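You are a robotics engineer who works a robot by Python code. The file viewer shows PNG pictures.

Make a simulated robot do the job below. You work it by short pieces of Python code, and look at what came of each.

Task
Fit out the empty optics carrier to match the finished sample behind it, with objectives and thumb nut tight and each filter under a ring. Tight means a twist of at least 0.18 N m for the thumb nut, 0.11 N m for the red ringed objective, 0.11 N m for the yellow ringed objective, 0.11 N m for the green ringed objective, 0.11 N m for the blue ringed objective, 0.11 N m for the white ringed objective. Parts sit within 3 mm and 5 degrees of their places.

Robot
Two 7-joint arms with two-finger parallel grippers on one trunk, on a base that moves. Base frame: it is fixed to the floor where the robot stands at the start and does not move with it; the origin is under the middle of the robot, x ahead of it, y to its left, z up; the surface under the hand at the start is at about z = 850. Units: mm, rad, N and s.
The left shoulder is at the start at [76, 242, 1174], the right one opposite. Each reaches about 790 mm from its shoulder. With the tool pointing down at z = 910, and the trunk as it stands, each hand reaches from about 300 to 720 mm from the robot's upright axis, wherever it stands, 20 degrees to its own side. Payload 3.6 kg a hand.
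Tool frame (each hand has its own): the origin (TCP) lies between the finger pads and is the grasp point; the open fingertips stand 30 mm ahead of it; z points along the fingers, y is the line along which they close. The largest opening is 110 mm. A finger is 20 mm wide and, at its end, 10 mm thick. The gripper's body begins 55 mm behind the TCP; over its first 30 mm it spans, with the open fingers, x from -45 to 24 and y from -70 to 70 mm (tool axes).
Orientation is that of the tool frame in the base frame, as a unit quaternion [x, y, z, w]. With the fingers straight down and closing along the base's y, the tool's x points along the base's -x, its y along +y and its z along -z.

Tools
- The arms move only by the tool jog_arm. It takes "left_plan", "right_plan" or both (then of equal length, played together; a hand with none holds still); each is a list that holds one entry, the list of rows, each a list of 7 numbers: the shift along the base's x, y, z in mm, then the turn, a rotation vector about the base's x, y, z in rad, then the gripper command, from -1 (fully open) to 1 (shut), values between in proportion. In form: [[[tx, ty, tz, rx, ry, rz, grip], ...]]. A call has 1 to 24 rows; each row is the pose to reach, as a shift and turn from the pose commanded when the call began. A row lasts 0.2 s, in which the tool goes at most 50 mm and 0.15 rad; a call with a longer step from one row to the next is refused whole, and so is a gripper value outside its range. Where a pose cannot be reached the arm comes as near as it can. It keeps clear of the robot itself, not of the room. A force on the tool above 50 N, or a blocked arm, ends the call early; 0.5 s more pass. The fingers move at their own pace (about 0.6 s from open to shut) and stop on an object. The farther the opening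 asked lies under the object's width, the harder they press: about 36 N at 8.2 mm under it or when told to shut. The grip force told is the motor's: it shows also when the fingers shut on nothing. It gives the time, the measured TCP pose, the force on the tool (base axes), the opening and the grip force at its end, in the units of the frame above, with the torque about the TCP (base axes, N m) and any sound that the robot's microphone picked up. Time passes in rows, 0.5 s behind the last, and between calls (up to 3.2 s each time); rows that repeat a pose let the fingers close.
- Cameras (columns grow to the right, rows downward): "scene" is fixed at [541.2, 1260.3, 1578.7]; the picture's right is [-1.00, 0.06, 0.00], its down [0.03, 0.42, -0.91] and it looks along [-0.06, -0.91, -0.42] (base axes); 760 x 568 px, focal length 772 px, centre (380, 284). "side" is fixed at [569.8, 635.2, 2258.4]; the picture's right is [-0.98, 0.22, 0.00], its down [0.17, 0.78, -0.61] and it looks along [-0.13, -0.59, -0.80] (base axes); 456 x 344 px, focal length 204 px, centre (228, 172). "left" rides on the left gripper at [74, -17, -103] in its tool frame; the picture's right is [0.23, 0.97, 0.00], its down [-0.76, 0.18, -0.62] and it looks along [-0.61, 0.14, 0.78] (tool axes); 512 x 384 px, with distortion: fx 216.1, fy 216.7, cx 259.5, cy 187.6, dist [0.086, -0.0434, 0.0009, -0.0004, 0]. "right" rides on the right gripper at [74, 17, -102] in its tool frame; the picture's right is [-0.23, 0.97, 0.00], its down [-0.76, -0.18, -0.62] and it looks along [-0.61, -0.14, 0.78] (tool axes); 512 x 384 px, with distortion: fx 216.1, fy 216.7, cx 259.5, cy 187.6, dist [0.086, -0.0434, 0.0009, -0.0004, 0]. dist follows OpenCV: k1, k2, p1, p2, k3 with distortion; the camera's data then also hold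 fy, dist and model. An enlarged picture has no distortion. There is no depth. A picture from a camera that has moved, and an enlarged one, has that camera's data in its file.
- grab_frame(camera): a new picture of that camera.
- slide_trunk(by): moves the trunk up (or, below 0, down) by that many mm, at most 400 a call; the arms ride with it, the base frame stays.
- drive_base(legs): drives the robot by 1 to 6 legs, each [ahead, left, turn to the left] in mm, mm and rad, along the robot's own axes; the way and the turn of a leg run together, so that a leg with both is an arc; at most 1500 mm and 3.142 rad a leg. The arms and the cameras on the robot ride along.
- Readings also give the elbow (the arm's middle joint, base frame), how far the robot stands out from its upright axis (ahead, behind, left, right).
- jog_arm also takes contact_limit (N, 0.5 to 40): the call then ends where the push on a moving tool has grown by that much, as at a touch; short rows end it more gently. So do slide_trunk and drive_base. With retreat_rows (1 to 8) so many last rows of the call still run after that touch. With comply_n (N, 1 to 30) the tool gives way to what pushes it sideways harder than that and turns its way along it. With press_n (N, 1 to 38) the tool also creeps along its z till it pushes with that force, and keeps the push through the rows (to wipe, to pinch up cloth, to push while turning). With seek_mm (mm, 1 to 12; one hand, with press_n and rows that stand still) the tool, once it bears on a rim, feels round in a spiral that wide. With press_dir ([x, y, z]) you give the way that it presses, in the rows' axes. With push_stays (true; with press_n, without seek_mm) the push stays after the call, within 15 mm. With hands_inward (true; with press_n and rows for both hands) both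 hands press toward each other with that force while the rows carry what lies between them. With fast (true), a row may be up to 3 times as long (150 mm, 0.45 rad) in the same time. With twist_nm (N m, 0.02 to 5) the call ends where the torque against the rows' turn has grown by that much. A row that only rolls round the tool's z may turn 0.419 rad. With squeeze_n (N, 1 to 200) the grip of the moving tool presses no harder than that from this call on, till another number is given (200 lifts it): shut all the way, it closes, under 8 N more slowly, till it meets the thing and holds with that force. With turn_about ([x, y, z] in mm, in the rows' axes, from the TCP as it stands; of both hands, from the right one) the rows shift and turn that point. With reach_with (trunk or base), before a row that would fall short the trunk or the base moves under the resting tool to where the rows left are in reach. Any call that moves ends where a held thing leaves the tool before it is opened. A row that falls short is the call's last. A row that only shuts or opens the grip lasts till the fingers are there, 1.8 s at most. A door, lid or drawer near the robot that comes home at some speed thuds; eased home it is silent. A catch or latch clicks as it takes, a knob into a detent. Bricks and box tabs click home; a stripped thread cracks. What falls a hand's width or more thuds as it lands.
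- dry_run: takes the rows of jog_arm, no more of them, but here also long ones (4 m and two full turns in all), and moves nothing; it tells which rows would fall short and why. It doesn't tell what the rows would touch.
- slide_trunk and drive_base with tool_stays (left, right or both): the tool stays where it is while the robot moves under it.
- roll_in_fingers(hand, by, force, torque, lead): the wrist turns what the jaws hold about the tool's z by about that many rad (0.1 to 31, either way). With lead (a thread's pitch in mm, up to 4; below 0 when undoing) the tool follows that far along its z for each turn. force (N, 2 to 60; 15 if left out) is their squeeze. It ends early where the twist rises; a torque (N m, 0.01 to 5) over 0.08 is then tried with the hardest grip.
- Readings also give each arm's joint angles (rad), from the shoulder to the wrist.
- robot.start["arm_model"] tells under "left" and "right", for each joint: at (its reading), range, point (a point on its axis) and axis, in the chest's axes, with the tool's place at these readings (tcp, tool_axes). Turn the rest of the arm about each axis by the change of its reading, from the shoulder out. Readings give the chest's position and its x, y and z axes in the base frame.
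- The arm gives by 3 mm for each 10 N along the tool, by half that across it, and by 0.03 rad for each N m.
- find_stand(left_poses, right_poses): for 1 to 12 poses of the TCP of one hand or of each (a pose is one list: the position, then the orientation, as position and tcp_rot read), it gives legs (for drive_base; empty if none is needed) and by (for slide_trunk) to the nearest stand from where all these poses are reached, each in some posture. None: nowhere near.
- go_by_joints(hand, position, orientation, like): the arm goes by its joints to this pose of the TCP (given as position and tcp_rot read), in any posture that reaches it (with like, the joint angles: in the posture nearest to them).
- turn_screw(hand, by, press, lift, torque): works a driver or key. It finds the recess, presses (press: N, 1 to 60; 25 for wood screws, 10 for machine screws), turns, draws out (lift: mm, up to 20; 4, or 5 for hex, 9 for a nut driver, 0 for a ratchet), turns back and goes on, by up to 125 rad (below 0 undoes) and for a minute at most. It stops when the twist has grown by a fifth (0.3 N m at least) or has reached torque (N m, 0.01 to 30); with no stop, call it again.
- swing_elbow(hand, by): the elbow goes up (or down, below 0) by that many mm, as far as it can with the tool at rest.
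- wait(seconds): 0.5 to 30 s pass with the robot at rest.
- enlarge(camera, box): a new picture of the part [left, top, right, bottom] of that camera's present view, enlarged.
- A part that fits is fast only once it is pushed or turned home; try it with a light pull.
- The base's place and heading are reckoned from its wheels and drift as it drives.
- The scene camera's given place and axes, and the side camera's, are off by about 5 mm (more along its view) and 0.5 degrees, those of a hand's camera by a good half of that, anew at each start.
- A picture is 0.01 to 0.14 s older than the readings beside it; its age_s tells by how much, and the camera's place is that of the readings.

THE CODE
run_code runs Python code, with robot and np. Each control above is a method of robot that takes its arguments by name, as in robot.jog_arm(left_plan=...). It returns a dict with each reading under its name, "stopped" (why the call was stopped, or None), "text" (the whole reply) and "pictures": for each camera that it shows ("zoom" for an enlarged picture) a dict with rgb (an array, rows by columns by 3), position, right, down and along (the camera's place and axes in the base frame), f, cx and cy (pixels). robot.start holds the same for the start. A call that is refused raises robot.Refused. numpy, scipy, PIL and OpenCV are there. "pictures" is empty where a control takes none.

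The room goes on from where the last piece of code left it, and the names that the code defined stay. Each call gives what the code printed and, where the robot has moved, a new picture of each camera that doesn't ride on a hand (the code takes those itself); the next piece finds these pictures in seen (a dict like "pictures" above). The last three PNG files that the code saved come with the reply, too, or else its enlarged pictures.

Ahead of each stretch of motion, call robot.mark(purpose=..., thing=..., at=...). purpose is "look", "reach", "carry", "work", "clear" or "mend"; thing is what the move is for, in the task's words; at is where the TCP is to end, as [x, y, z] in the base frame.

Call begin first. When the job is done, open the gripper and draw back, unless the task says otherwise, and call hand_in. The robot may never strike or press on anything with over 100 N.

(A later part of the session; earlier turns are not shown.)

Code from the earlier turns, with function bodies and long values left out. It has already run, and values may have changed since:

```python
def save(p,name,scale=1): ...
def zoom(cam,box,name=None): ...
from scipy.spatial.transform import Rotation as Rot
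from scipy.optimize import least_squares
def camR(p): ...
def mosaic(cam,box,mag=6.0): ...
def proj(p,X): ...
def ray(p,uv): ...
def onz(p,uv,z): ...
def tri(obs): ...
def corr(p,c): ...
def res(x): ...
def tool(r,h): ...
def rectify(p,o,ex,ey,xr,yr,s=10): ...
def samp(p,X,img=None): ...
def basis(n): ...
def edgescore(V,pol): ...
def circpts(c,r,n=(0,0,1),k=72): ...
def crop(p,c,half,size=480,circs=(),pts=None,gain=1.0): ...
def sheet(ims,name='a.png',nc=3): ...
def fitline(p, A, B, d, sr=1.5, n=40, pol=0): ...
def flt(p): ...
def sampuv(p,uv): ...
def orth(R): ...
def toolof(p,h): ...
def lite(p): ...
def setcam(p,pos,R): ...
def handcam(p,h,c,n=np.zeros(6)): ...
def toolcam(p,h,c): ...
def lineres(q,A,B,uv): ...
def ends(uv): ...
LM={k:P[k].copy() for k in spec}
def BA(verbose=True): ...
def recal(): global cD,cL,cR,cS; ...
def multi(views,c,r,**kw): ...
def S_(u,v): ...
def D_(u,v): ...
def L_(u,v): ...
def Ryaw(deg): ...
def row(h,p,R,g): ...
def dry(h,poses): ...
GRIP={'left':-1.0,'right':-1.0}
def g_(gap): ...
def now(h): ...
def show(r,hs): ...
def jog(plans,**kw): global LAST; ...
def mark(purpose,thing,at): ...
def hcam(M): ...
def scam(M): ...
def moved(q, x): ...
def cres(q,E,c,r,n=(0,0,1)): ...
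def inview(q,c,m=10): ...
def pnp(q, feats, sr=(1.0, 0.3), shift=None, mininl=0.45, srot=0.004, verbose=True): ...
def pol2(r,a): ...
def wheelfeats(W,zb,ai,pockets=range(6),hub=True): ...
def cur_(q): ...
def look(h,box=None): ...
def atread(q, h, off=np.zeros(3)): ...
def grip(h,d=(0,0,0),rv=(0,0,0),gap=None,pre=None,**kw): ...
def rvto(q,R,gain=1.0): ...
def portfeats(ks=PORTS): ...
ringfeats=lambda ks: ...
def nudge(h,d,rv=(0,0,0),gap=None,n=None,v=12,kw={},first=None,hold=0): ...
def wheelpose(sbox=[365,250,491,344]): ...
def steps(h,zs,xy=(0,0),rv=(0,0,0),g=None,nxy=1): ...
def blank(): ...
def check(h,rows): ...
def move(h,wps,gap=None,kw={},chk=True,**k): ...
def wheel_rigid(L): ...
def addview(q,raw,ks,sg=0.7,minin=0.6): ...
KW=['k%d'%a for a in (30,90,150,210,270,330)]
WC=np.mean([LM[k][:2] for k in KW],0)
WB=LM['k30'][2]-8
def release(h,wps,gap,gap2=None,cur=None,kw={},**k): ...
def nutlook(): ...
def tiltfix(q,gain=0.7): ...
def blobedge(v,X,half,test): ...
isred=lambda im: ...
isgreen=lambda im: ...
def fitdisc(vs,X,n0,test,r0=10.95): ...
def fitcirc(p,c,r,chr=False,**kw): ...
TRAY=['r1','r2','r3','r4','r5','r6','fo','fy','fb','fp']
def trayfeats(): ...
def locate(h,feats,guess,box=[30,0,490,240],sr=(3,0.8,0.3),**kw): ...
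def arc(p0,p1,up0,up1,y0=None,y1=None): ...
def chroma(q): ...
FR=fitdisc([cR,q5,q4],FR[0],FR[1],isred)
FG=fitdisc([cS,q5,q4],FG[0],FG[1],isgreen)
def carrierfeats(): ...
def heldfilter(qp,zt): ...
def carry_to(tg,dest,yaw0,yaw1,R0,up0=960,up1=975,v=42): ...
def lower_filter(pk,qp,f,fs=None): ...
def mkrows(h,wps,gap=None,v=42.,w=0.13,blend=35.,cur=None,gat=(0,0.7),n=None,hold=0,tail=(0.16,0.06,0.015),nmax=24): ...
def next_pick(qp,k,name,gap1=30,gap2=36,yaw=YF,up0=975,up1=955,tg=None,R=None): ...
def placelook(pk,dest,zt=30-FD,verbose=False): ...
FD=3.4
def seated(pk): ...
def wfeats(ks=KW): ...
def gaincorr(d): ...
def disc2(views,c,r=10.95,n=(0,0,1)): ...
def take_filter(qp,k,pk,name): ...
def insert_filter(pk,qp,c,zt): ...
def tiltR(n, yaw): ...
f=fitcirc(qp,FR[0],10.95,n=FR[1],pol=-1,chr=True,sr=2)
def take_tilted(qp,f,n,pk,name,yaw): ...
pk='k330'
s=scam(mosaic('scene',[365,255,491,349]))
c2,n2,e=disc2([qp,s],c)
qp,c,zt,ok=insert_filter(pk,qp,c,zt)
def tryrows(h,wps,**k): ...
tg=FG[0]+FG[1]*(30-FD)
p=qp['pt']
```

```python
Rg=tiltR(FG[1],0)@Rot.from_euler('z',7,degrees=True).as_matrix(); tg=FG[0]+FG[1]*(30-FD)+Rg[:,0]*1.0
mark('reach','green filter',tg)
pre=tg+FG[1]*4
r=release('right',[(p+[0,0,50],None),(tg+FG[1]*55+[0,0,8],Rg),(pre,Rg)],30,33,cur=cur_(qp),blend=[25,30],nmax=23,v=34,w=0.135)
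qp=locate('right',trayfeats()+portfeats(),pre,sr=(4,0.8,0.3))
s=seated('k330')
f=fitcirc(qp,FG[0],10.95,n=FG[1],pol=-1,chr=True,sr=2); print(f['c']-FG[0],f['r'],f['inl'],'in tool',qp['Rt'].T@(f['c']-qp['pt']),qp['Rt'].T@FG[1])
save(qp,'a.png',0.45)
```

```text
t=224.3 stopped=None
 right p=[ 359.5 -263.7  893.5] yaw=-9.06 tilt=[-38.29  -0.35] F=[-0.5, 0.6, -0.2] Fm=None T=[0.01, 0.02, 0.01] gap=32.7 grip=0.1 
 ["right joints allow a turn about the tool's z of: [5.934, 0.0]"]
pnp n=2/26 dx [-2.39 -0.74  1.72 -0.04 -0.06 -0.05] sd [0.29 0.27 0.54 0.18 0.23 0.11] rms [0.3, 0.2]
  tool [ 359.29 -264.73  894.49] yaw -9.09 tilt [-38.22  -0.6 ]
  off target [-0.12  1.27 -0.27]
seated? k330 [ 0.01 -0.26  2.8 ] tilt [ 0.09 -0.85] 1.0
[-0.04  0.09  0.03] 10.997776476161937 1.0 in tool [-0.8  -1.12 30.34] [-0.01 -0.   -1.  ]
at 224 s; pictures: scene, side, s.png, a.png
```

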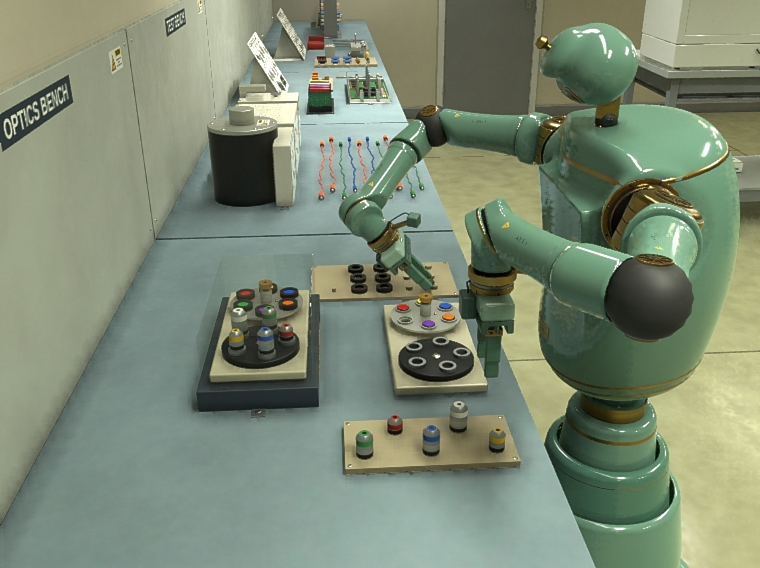

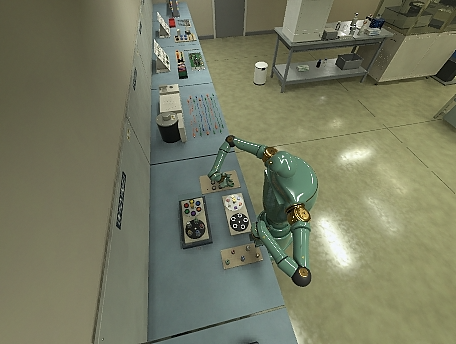

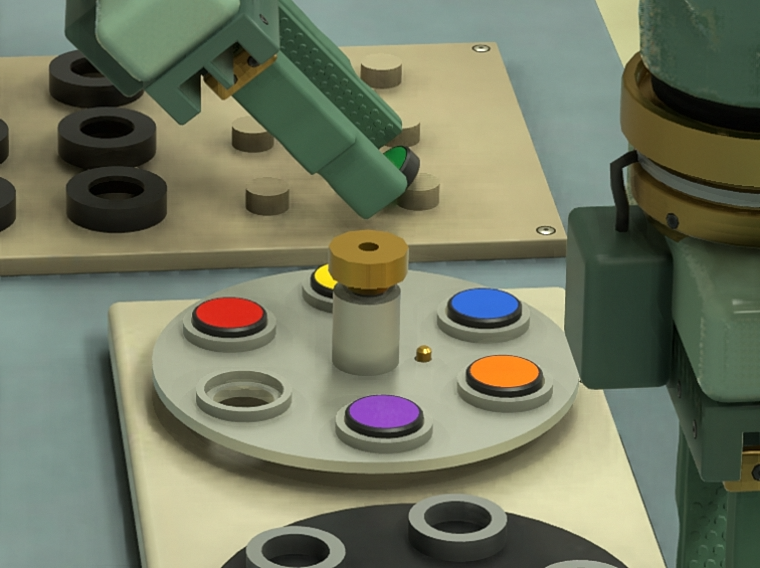

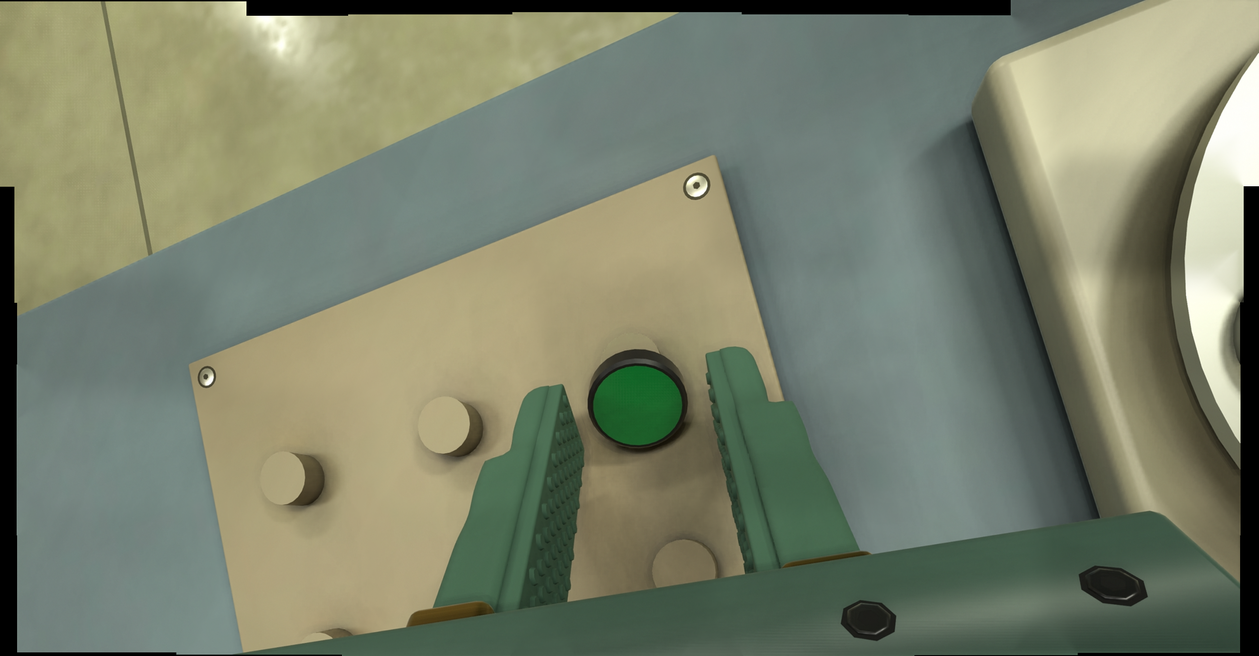

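```python
f2=dict(f); f2['c']=f['c']+qp['Rt'][:,0]*0.8
pk='k30'; qp,c,zt=take_tilted(qp,f2,FG[1],pk,'green filter',-60)
s=scam(mosaic('scene',[365,255,491,349])); c2,n2,e=disc2([qp,s],c); print(c2-LM[pk],np.degrees(n2[:2]),e)
```

```text
t=226.1 stopped=None
 right p=[ 356.5 -264.9  891.4] yaw=-9.20 tilt=[-38.29  -0.31] F=[-0.8, -0.5, 1.0] Fm=None T=[-0.01, 0.0, 0.01] gap=23.6 grip=13.3 
 ["right joints allow a turn about the tool's z of: [5.934, 0.0]"]
t=229.9 stopped=None
 right p=[410.9 -66.2 925.3] yaw=-59.75 tilt=[0.06 0.1 ] F=[0.1, 0.6, -0.1] Fm=None T=[0.03, 0.02, -0.04] gap=23.6 grip=13.5 
 ["right joints allow a turn about the tool's z of: [4.538, -2.094]"]
  off target [ 0.54 -0.77  0.49]
held [411.36 -70.8  896.97] (by size [411.36 -70.8  896.97] ) r 10.70 inl 0.45/0.33 in tool [-3.85 -0.59 29.86] | to pocket [-2.01  4.4  -8.74]
[ 1.73 -3.06 12.42] [-6.31  3.36] 0.4056348437792978
at 230 s; pictures: scene, side, a.png
```

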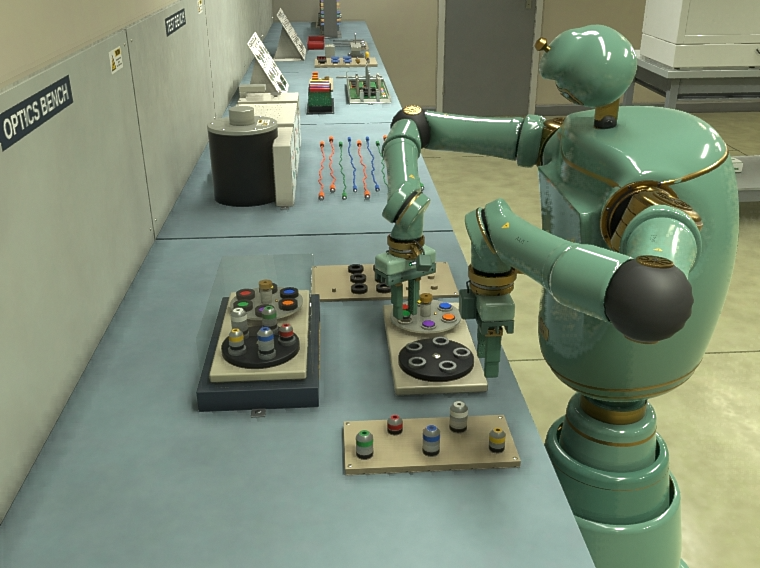

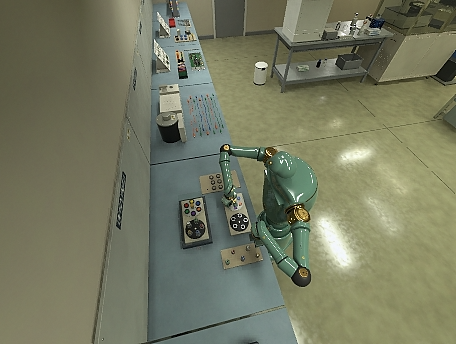

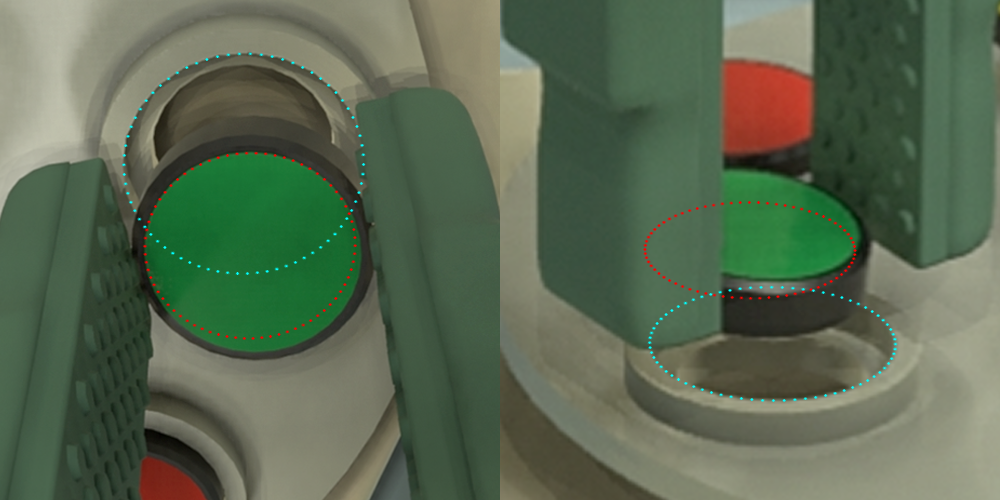

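```python
def greenpose(qp,s,c):
    E1=blobedge(qp,c,16,isgreen); E2=blobedge(s,c+[-3,0,2],16,isgreen)
    def nn(x): m=np.array([x[3],x[4],1.]); return m/np.linalg.norm(m)
    E2=E2[E2[:,0]>E2[:,0].min()+4]
    best=None
    for t in ([-.1,.1],[-.15,.2],[0,0]):
        o=least_squares(lambda x:np.r_[cres(qp,E1,x[:3],10.95,nn(x)),cres(s,E2,x[:3],10.95,nn(x))],np.r_[c,t],loss='soft_l1',f_scale=0.5)
        if best is None or o.cost<best.cost: best=o
    print('rms',np.sqrt(np.mean(best.fun**2))); return best.x[:3],nn(best.x)
c3,n3=greenpose(qp,s,c2); print(c3-LM[pk],np.degrees(n3[:2]),'in tool',qp['Rt'].T@(c3-qp['pt']),np.degrees(qp['Rt'].T@n3))
sheet([crop(v,c3,20,600,[(c3,10.95,n3),(c3-6*n3,12.5,n3),(LM[pk],12.77)],gain=1.3) for v in (qp,s)],'a.png',2)
```

```text
rms 0.2882217169723092
[ 1.76 -3.12 12.26] [-6.51  3.13] in tool [-2.62 -0.16 26.33] [  5.93  -3.99 -56.85]
at 230 s; pictures: a.png
```

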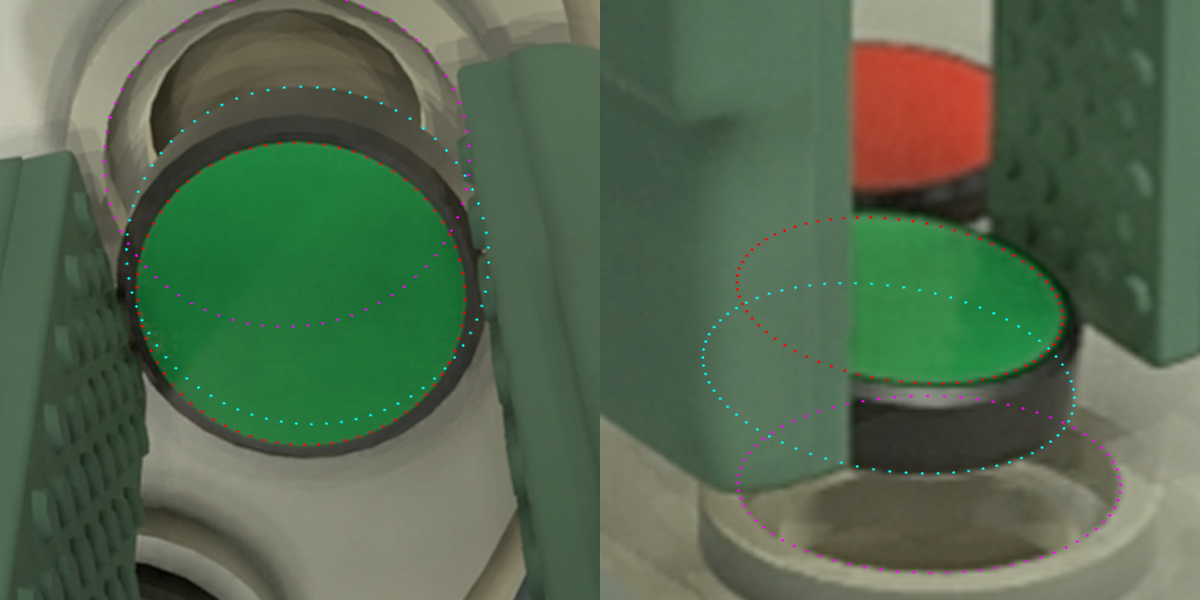

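```python
rv=np.cross(n3,[0,0,1.]); Rm=Rot.from_rotvec(rv).as_matrix()
cn=LM[pk]+[0,0,9.8]; pn=cn+Rm@(qp['pt']-c3)
r=move('right',[(pn,Rm@qp['Rt'])],cur=cur_(qp),n=5)
F=[x for x in carrierfeats() if np.linalg.norm(x[0][:2]-LM[pk][:2])>1]
qp=locate('right',F,pn); s=scam(mosaic('scene',[365,255,491,349]))
c3,n3=greenpose(qp,s,cn); print(c3-LM[pk],np.degrees(n3[:2]),'in tool',qp['Rt'].T@(c3-qp['pt']))
sheet([crop(v,c3,20,600,[(c3,10.95,n3),(c3-6*n3,12.5,n3),(LM[pk],12.77)],gain=1.3) for v in (qp,s)],'a.png',2)
```

```text
t=231.2 stopped=None
 right p=[411.1 -64.  923.6] yaw=-60.06 tilt=[-6.32  3.24] F=[-0.6, 0.8, -0.3] Fm=None T=[-0.01, 0.0, -0.01] gap=23.6 grip=13.6 
 ["right joints allow a turn about the tool's z of: [4.712, -1.92]"]
pnp n=5/16 dx [-1.16 -0.96  0.76 -0.06 -0.15 -0.1 ] sd [0.03 0.06 0.08 0.06 0.04 0.03] rms [0.3, 0.3, 0.3, 0.3, 0.2]
  tool [410.29 -64.66 923.73] yaw -59.98 tilt [-6.33  3.08]
  off target [-0.85  0.83 -0.7 ]
rms 0.6290670798051807
[-0.79  0.84  9.13] [-0.28 -0.08] in tool [-2.6  -0.14 26.3 ]
at 231 s; pictures: scene, side, a.png
```

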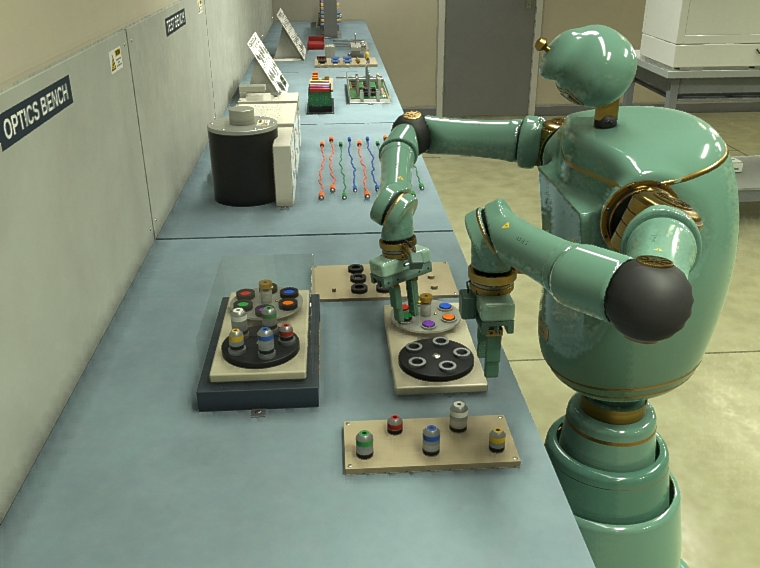

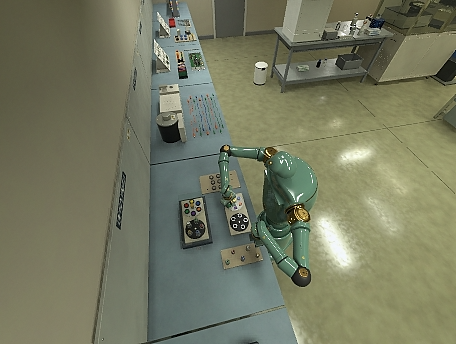

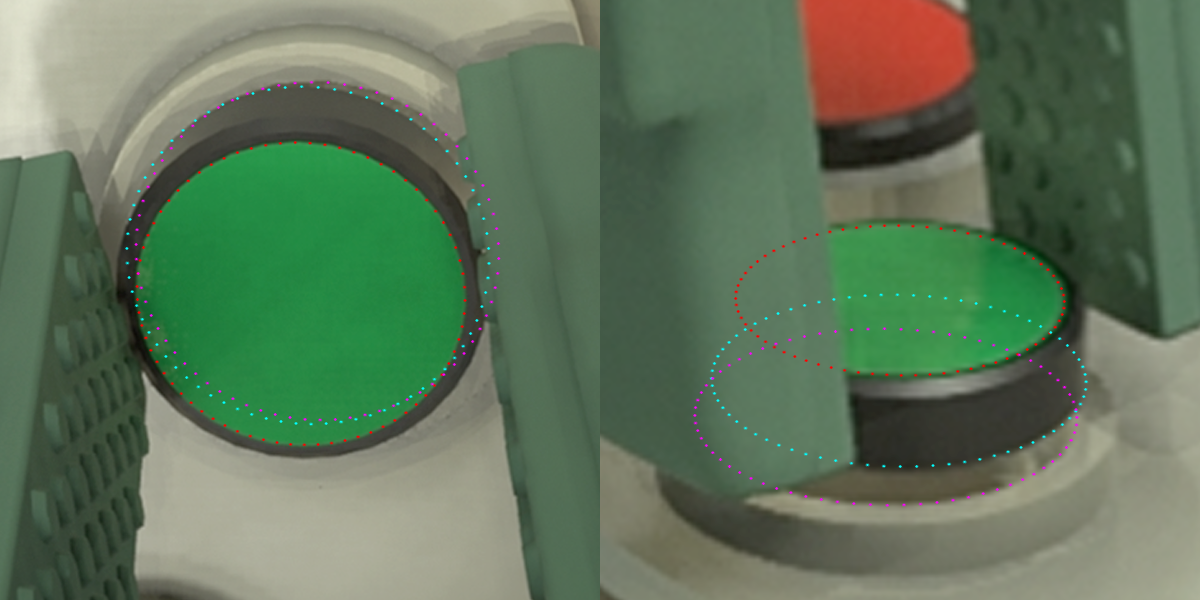

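```python
r=jog({'right':steps('right',[0.3,0.8,1.4,2.1,2.8,3.5,4.1],(0.58,-0.62),nxy=2)},contact_limit=5)
qp=locate('right',F,qp['pt']+[0.8,-0.8,-4]); s=scam(mosaic('scene',[365,255,491,349]))
c3,n3=greenpose(qp,s,LM[pk]+[0,0,5.3]); print(c3-LM[pk],np.degrees(n3[:2]),'in tool',qp['Rt'].T@(c3-qp['pt']))
sheet([crop(v,c3,20,600,[(c3,10.95,n3),(LM[pk],12.77)],gain=1.3) for v in (qp,s)],'a.png',2)
```

```text
t=232.8 stopped=None
 right p=[411.5 -65.2 921. ] yaw=-60.06 tilt=[-6.32  3.24] F=[0.0, 0.4, -0.1] Fm=None T=[0.03, -0.01, -0.01] gap=23.6 grip=14.1 
 ["right joints allow a turn about the tool's z of: [4.712, -1.92]"]
pnp n=5/16 dx [-0.19 -0.07 -0.67 -0.14 -0.15  0.01] sd [0.03 0.05 0.07 0.06 0.04 0.03] rms [0.3, 0.3, 0.3, 0.4, 0.3]
  tool [411.31 -66.04 920.88] yaw -59.95 tilt [-6.3   3.03]
  off target [ 0.22 -0.58  1.15]
rms 0.5375343950387665
[ 0.23 -0.58  6.27] [-0.15  0.05] in tool [-2.61 -0.15 26.31]
at 233 s; pictures: scene, side, a.png
```

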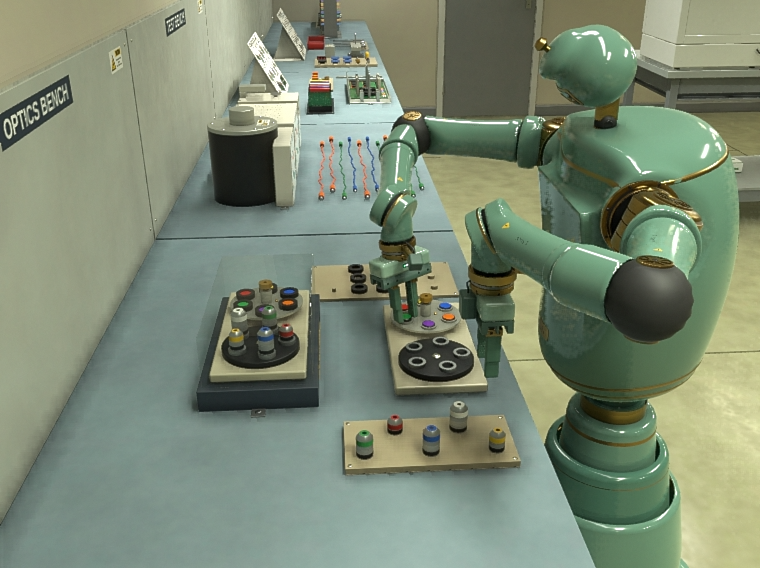

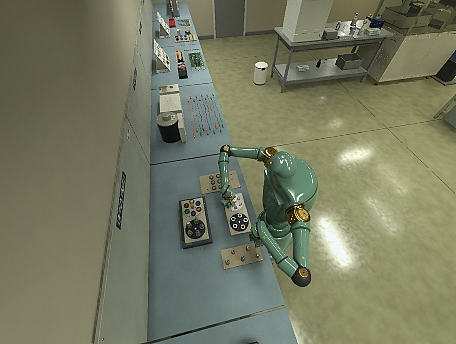

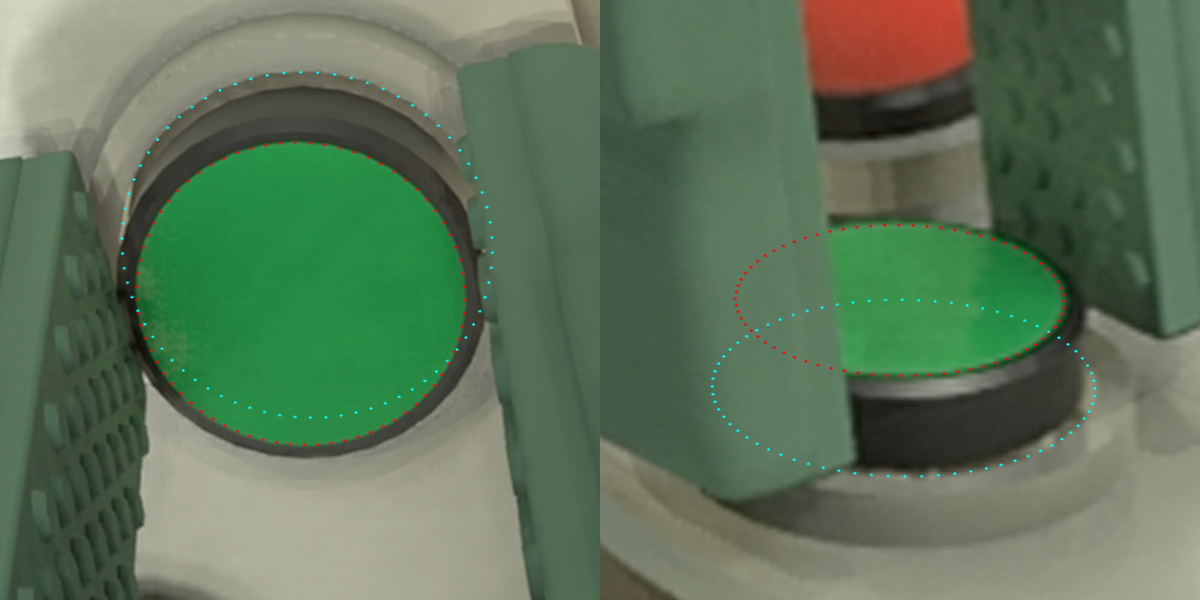

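```python
r=jog({'right':steps('right',[0.5,1.0,1.4],(-0.12,0.3))},contact_limit=5)
qp=locate('right',F,qp['pt']+[-0.2,0.5,-1.2]); s=scam(mosaic('scene',[365,255,491,349]))
c3,n3=greenpose(qp,s,LM[pk]+[0,0,5.0]); print(c3-LM[pk],np.degrees(n3[:2]),'in tool',qp['Rt'].T@(c3-qp['pt']))
sheet([crop(v,c3,20,600,[(c3,10.95,n3),(LM[pk],12.77)],gain=1.3) for v in (qp,s)],'a.png',2)
```

```text
t=234.2 stopped=stopped in row 3 (right hand): the force on the tool changed by as much as was asked; the commanded pose now lies on the row's line, as far along as the tool got
 right p=[411.5 -63.9 919.7] yaw=-60.06 tilt=[-6.32  3.24] F=[-1.3, -0.6, 0.7] Fm=None T=[-0.02, 0.02, -0.02] gap=23.6 grip=13.2 
 ["right joints allow a turn about the tool's z of: [4.712, -1.92]", "stopped in row 3 (right hand): the force on the tool changed by as much as was asked; the commanded pose now lies on the row's line, as far along as the tool got"]
pnp n=5/16 dx [ 0.59  0.6   0.72 -0.01 -0.2  -0.  ] sd [0.03 0.05 0.07 0.06 0.04 0.03] rms [0.3, 0.3, 0.3, 0.4, 0.3]
  tool [411.46 -65.69 920.25] yaw -59.96 tilt [-6.33  2.98]
  off target [ 0.35 -0.15  0.57]
rms 0.7765942560873199
[ 0.37 -0.26  5.64] [-0.22  0.02] in tool [-2.61 -0.15 26.31]
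at 234 s; pictures: scene, side, a.png
```

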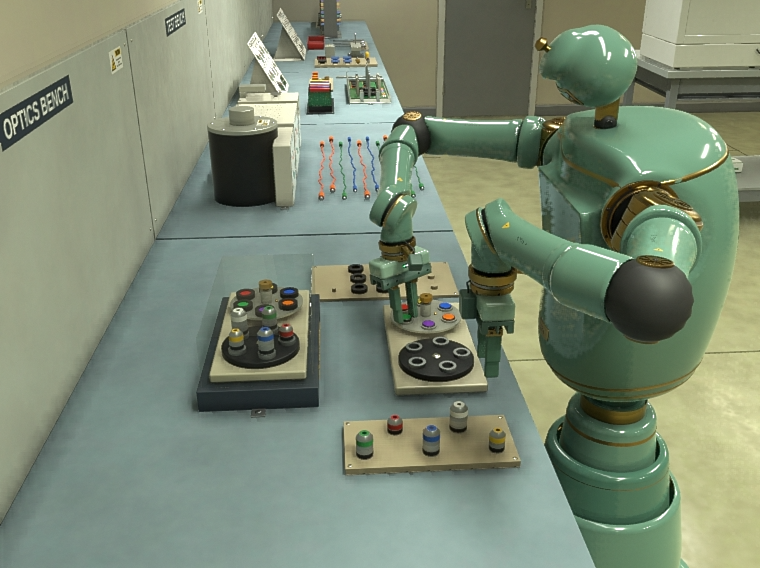

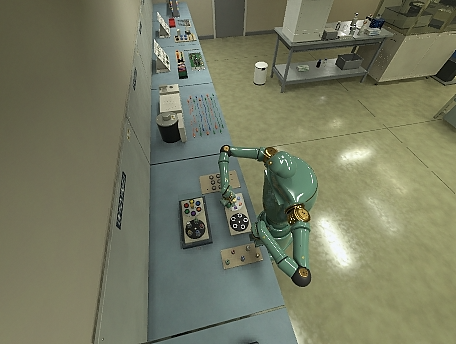

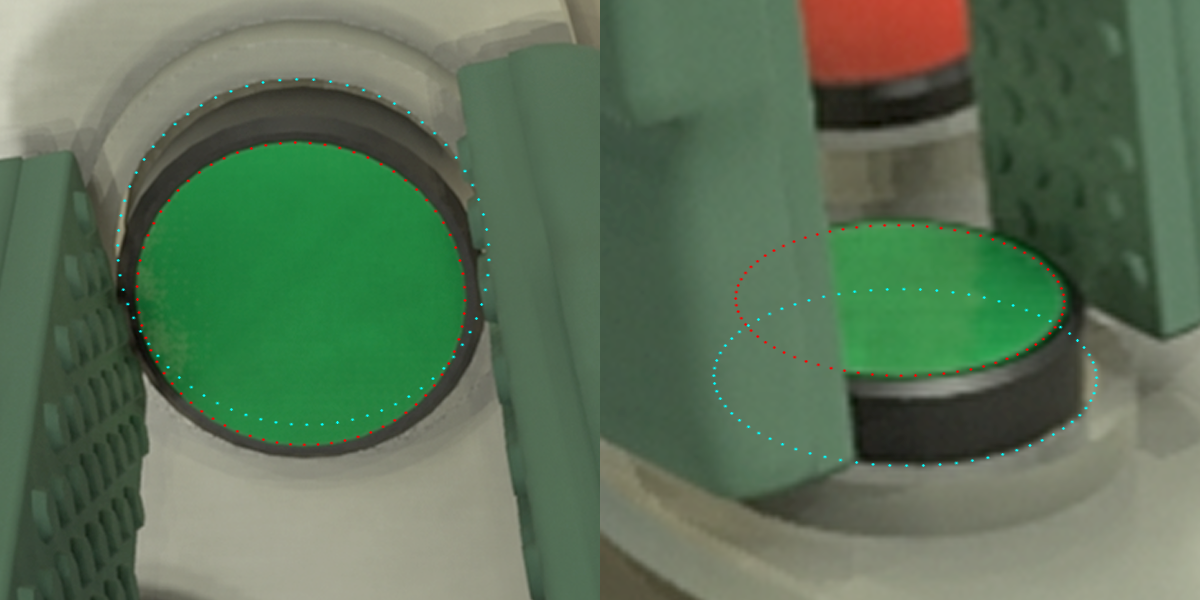

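```python
def fingerclear(p,yaw,gap,obst):
    R=Ryaw(yaw); m=99
    for c,r_ in obst:
        t=R.T@(np.r_[c[:2],0]-np.r_[p[:2],0]); dx=max(abs(t[0])-10.5,0); ay=abs(t[1]); dy=max(ay-(gap/2+11.2),gap/2-ay,0); m=min(m,np.hypot(dx,dy)-r_)
    return m
RG_=5.5   # fingertips this far below a ring's top
def ring_target(k,yaw,off):
    return LM[k]+[0,0,30-RG_]-Ryaw(yaw)[:,0]*off
def next_ring(qp,k,yaw,off,gap1,up0=975):
    tg=ring_target(k,yaw,off); cl=fingerclear(tg,yaw,44,[(LM[j],18.4) for j in TRAY if j!=k]+[(np.array([547.5,-266,0]),4.5)]); print('clearance',round(cl,1)); assert cl>2.8
    mark('reach','ring',tg)
    p=qp['pt']
    r=release('right',[(np.r_[p[:2],up0],None),(np.r_[tg[:2],955],yaw),(tg,yaw)],gap1,44,cur=cur_(qp),blend=[25,35],nmax=23)
    return locate('right',trayfeats(),tg),tg
qp,tg=next_ring(qp,'r6',-90,0,30)
s=seated('k30')
for k in KW:
    fs=fitcirc(s,LM[k]+[0,0,2.8],10.92,pol=-1,chr=True,sr=1.5,dr=0); print(k,fs['c']-LM[k],round(fs['inl'],2))
save(qp,'a.png',0.4)
```

```text
clearance 3.4
t=237.2 stopped=None
 right p=[ 438.1 -265.5  890.9] yaw=-90.32 tilt=[-0.08  0.41] F=[0.2, -0.2, 0.8] Fm=None T=[0.03, 0.01, 0.01] gap=43.8 grip=0.0 
 ["right joints allow a turn about the tool's z of: [4.538, -2.094]"]
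pnp n=8/16 dx [-0.16 -0.09 -0.71 -0.17 -0.11 -0.11] sd [0.03 0.03 0.05 0.06 0.03 0.02] rms [0.5, 0.5, 0.3, 0.5, 0.4, 0.6, 0.4, 0.6]
  tool [ 436.78 -266.57  892.94] yaw -90.38 tilt [-0.12  0.38]
  off target [ 0.13 -0.25  0.62]
seated? k30 [ 0.21 -0.37  2.8 ] tilt [-0.   -0.71] 1.0
k30 [ 0.21 -0.41  2.8 ] 1.0
k90 [0.1  0.03 2.8 ] 1.0
k150 [ 0.34 -0.18  2.8 ] 1.0
k210 [-0.38 -0.32  2.8 ] 1.0
k270 [ 0.05 -0.32  2.8 ] 0.46
k330 [ 0.02 -0.22  2.8 ] 0.97
at 237 s; pictures: scene, side, s.png, a.png
```

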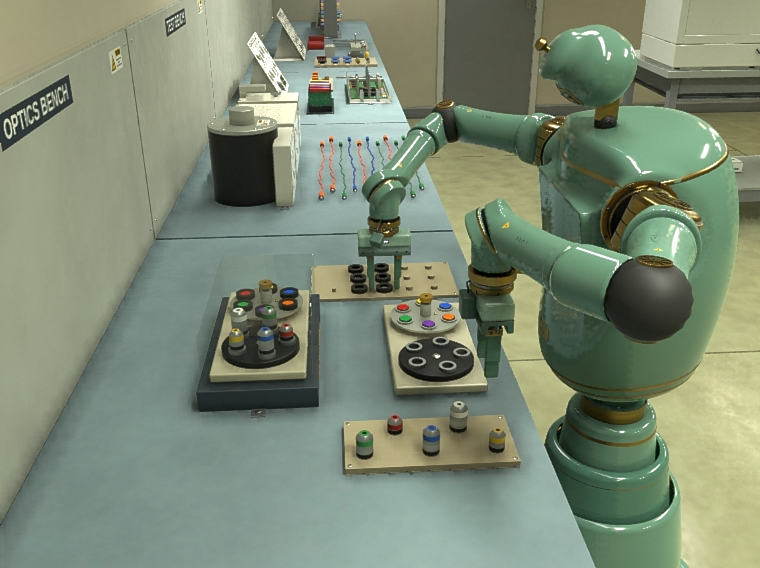

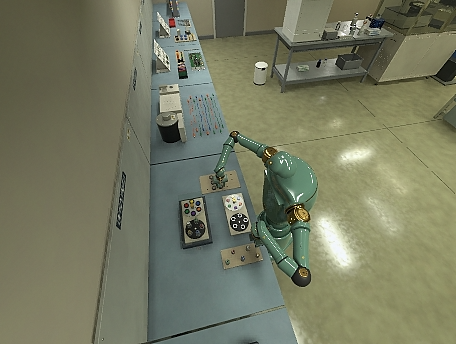

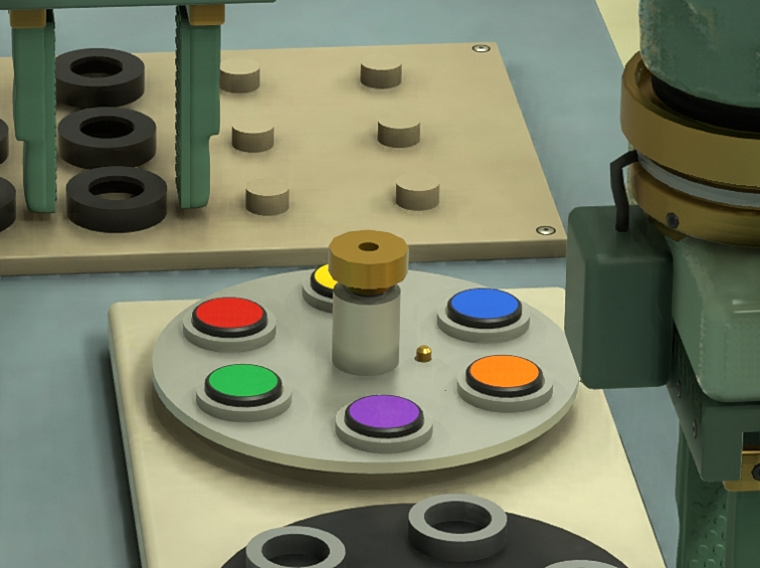

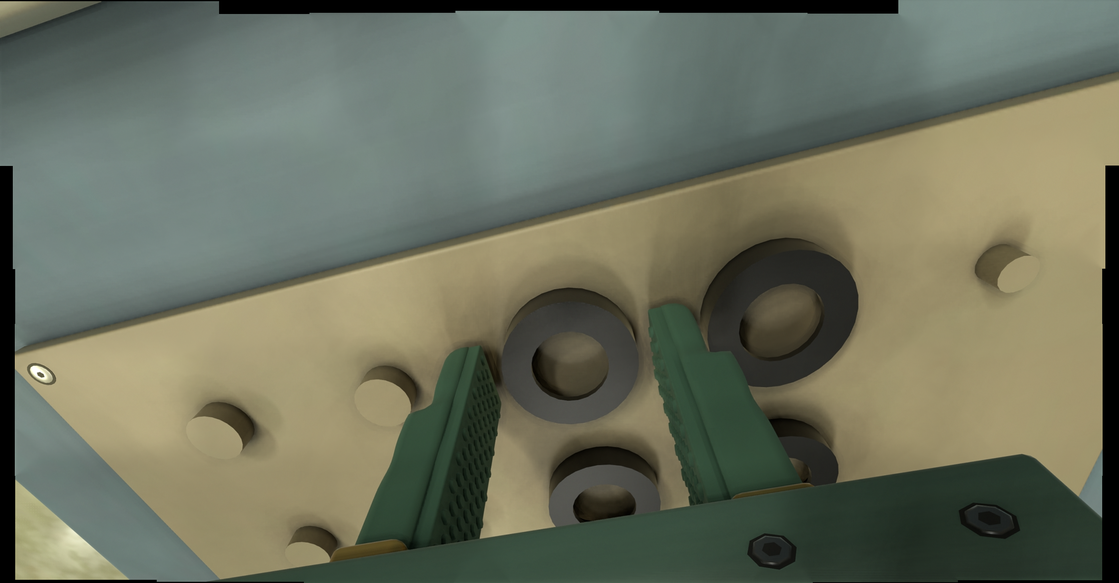

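```python
RH=9.35; RINGED={}
def wfeats(ks=KW):
    F=[]
    for k in ks:
        if k in RINGED: F+=[(RINGED[k],18.4,dict()),(RINGED[k],10.42,dict())]
        else: F.append((LM[k],15.45,dict()))
    return F
def heldring(qp,s,c0):
    n=-qp['Rt'][:,2]
    fi=fitcirc(qp,c0,10.42,n=n,sr=2.2,dr=0.1); fo=fitcirc(qp,fi['c'],18.42,n=n,sr=0.5,dr=0.1)
    c=fi['c']
    si=fitcirc(s,c,10.35,sr=1.5,dr=0); so=fitcirc(s,c,18.4,sr=1.5,dr=0)
    obs=[(qp,fi,10.42),(qp,fo,18.42)]+[(s,f_,r_) for f_,r_ in ((si,10.32),(so,18.4)) if f_['inl']>0.4 and abs(f_['r']-r_)<0.3]
    def nn(x): m=np.array([x[3],x[4],1.]); return m/np.linalg.norm(m)
    o=least_squares(lambda x:np.concatenate([cres(v,f_['E'],x[:3],r_,nn(x)) for v,f_,r_ in obs]+[(x[3:]-n[:2])/0.01]),np.r_[c,n[:2]],loss='soft_l1',f_scale=0.5)
    return o.x[:3],nn(o.x),float(np.sqrt(np.mean(o.fun**2))),[round(f_['inl'],2) for f_ in (fi,fo,si,so)]
def ringlook(pk,dest,ct):
    F=[x for x in carrierfeats() if np.linalg.norm(x[0][:2]-LM[pk][:2])>1.5]
    qp=locate('right',F,dest,verbose=False); s=scam(mosaic('scene',[365,255,491,349]))
    c,n,e,inl=heldring(qp,s,qp['pt']+qp['Rt']@ct); ct=qp['Rt'].T@(c-qp['pt'])
    print('ring - pocket',c-LM[pk],'tilt',np.degrees(n[:2]),'rms %.2f'%e,inl,'in tool',ct,'| above seat %.2f'%(c[2]-(WB+4+RH)))
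    sheet([crop(v,c,30,550,[(c,10.42,n),(c,18.42,n),(LM[pk],15.45)],gain=1.4) for v in (qp,s)],'a.png',2)
    return qp,c,ct
def take_ring(qp,tg,k,pk,yaw):
    d=tg-qp['pt']
    if np.linalg.norm(d)<0.9: d=np.zeros(3); tg=qp['pt'].copy()
    r=grip('right',0.7*d,squeeze_n=25); assert 34<r['right_finger_gap']<38
    ct=qp['Rt'].T@(LM[k]-tg); ct[1]=0; TRAY.remove(k)
    dest=np.r_[LM[pk][:2],LM[pk][2]+2.8+2.8+RH]-Ryaw(yaw)@ct
    mark('carry','ring',dest-[0,0,9.6])
    carry_to(tg,dest,None,yaw,qp['Rt'],up0=955,up1=978)
    return ringlook(pk,dest,ct)
pk='k90'; qp,c,ct=take_ring(qp,tg,'r6',pk,-90)
```

```text
t=237.7 stopped=None
 right p=[ 438.1 -265.4  891.1] yaw=-90.32 tilt=[-0.08  0.41] F=[-0.2, 0.0, 0.4] Fm=[-0.16, -0.29, -0.02] T=[0.01, 0.04, 0.03] gap=36.4 grip=22.8 
 ["right joints allow a turn about the tool's z of: [4.538, -2.094]"]
t=240.5 stopped=None
 right p=[367.7 -40.7 928.4] yaw=-89.84 tilt=[-0.08  0.24] F=[0.5, -0.5, 0.3] Fm=None T=[-0.03, 0.0, -0.04] gap=36.3 grip=22.1 
 ["right joints allow a turn about the tool's z of: [3.84, -2.793]"]
  off target [0.14 0.47 0.44]
ring - pocket [ 0.4   2.24 16.65] tilt [-0.02  0.24] rms 2.01 [0.54, 0.17, 0.69, 0.82] in tool [ 1.82  0.28 23.87] | above seat 11.28
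at 241 s; pictures: scene, side, a.png
```

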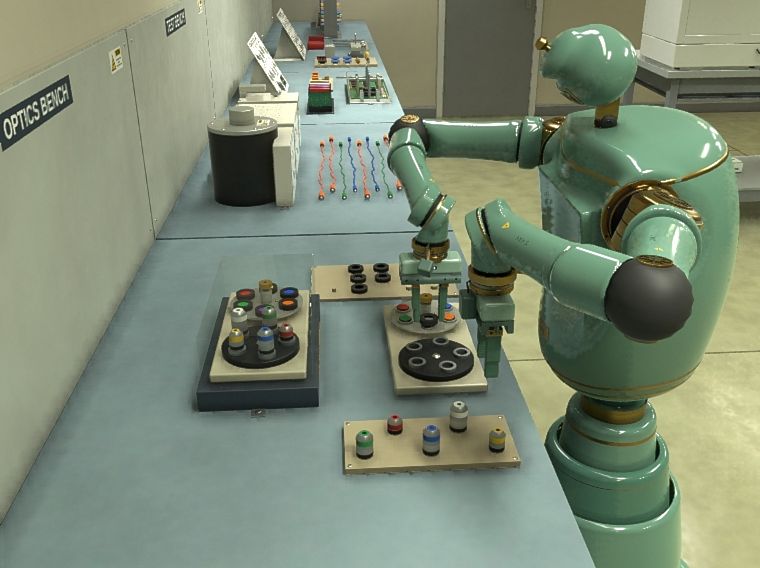

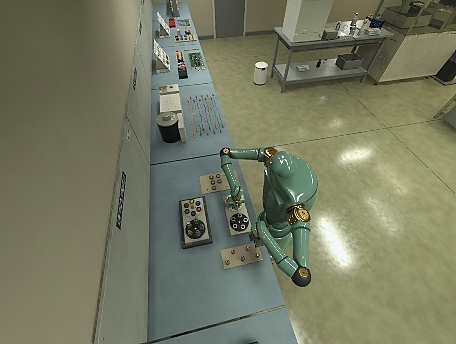

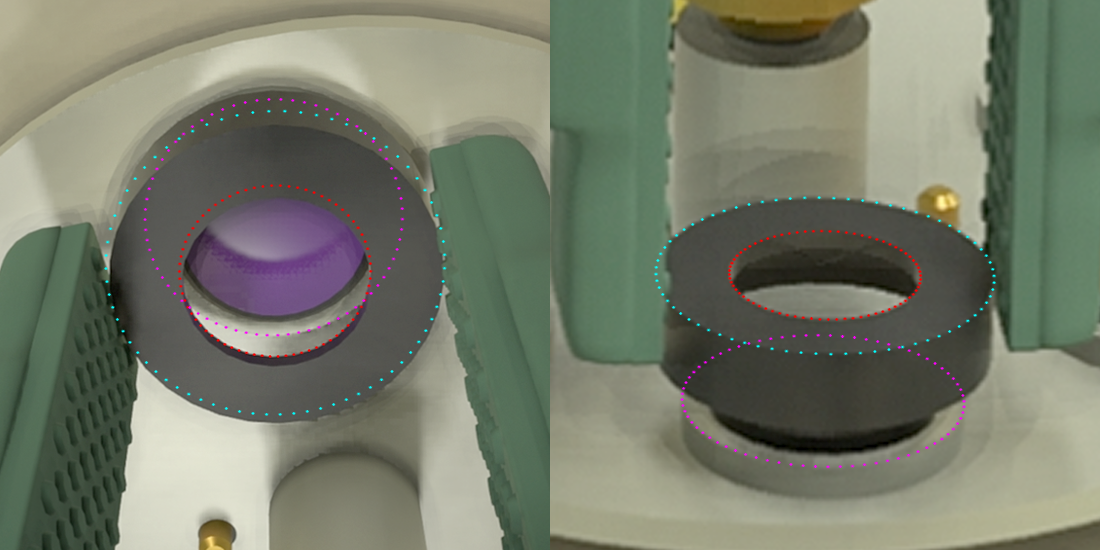

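```python
def camaz(v,c): d=v['position']-c; return np.degrees(np.arctan2(d[1],d[0]))
def heldring(qp,s,c0):
    n=-qp['Rt'][:,2]; ph=camaz(qp,c0)
    fo=fitcirc(qp,c0,18.42,n=n,sr=2.2,fixr=True,arc=[(ph+112,ph+248)]); fi=fitcirc(qp,fo['c'],10.42,n=n,sr=0.6,fixr=True,arc=[(ph-80,ph+80)])
    c=(fi['c']+fo['c'])/2
    si=fitcirc(s,c,10.35,sr=1.2,dr=0); so=fitcirc(s,c,18.4,sr=1.2,dr=0)
    obs=[(qp,fi,10.42),(qp,fo,18.42)]+[(s,f_,r_) for f_,r_ in ((si,10.32),(so,18.4)) if f_['inl']>0.4 and abs(f_['r']-r_)<0.3]
    def nn(x): m=np.array([x[3],x[4],1.]); return m/np.linalg.norm(m)
    o=least_squares(lambda x:np.concatenate([cres(v,f_['E'],x[:3],r_,nn(x)) for v,f_,r_ in obs]+[(x[3:]-n[:2])/0.01]),np.r_[c,n[:2]],loss='soft_l1',f_scale=0.5)
    return o.x[:3],nn(o.x),float(np.sqrt(np.mean(o.fun**2))),[round(f_['inl'],2) for f_ in (fi,fo,si,so)]
qp,c,ct=ringlook(pk,qp['pt'],np.array([0.2,0,25.0]))
```

```text
off target [-0.4  -0.09 -0.29]
ring - pocket [ 0.03  0.49 15.73] tilt [-0.27  0.1 ] rms 0.36 [0.98, 0.78, 0.7, 0.81] in tool [ 0.12  0.1  24.49] | above seat 10.37
at 241 s; pictures: a.png
```

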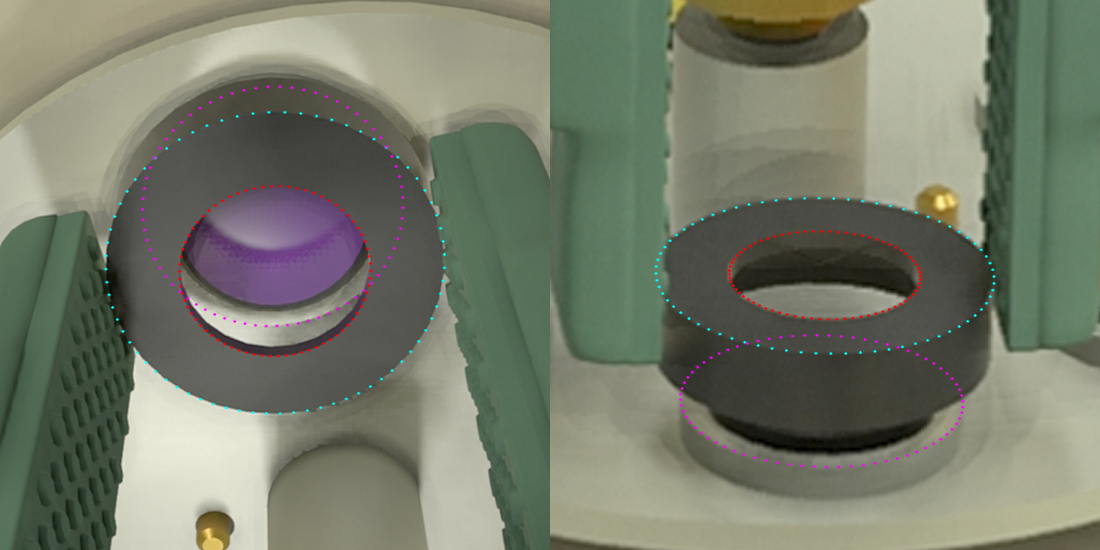

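```python
_fc2=fitcirc
def fitcirc(p,c,r,side=None,**kw):
    if side is not None:
        ph=camaz(p,np.asarray(c,float)); kw['arc']=[(ph+85,ph+275)] if side=='far' else [(ph-95,ph+95)]
    return _fc2(p,c,r,**kw)
def wfeats(ks=KW):
    F=[(np.r_[WC,WB+4],69.97,dict(side='far',na=240,fixr=True))]
    for k in ks:
        if k in RINGED: F+=[(RINGED[k],18.42,dict(side='far',fixr=True)),(RINGED[k],10.42,dict(side='near',fixr=True))]
        else: F.append((LM[k],15.45,dict(fixr=True)))
    return F
F=[x for x in carrierfeats() if np.linalg.norm(x[0][:2]-LM[pk][:2])>1.5]
for i in range(2): qq=locate('right',F,qp['pt'])
def lower_ring(pk,qp,c,ct,limit=6):
    d=(LM[pk]-c)[:2]; n=np.linalg.norm(d); dc=d*(max(0.65*n,n-0.5)/max(n,1e-6)); D=c[2]-(WB+4+RH); z1=D-4-0.9
    zs=([z1*0.25,z1*0.55,z1*0.82,z1] if z1>0.3 else [-1.0,-1.2,-0.6]); zs+=list(np.linspace(zs[-1],D+0.8,int(np.ceil((D+0.8-zs[-1])/0.9))+1)[1:])
    r=jog({'right':steps('right',zs,dc,nxy=2)},contact_limit=limit)
    return ringlook(pk,qp['pt']+np.r_[d,now('right')[0][2]-z0[0]],ct)
z0=[now('right')[0][2]]
qp,c,ct=lower_ring(pk,qp,c,ct)
```

```text
pnp n=3/17 dx [-0.91 -0.46 -0.33 -0.12 -0.33 -0.18] sd [0.17 0.14 0.14 0.19 0.24 0.03] rms [0.4, 0.3, 0.4]
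  tool [366.77 -41.73 928.48] yaw -89.84 tilt [0.25 0.2 ]
  off target [ 0.18 -0.    0.03]
pnp n=3/17 dx [-0.84 -0.37 -0.24 -0.26 -0.21 -0.18] sd [0.17 0.14 0.13 0.2  0.23 0.03] rms [0.3, 0.3, 0.4]
  tool [366.84 -41.64 928.56] yaw -89.85 tilt [0.12 0.06]
  off target [0.25 0.09 0.11]
t=242.9 stopped=None
 right p=[367.9 -41.  916.7] yaw=-89.84 tilt=[0.16 0.16] F=[0.6, -1.6, 5.1] Fm=None T=[-0.02, 0.01, 0.01] gap=36.3 grip=22.7 
 ["right joints allow a turn about the tool's z of: [3.84, -2.793]", 'heard: snap']
  off target [0.36 0.11 1.14]
ring - pocket [0.07 0.43 5.67] tilt [-0.14 -0.36] rms 0.42 [0.98, 0.8, 0.89, 0.72] in tool [ 0.38  0.07 24.  ] | above seat 0.31
at 243 s; pictures: scene, side, a.png
```

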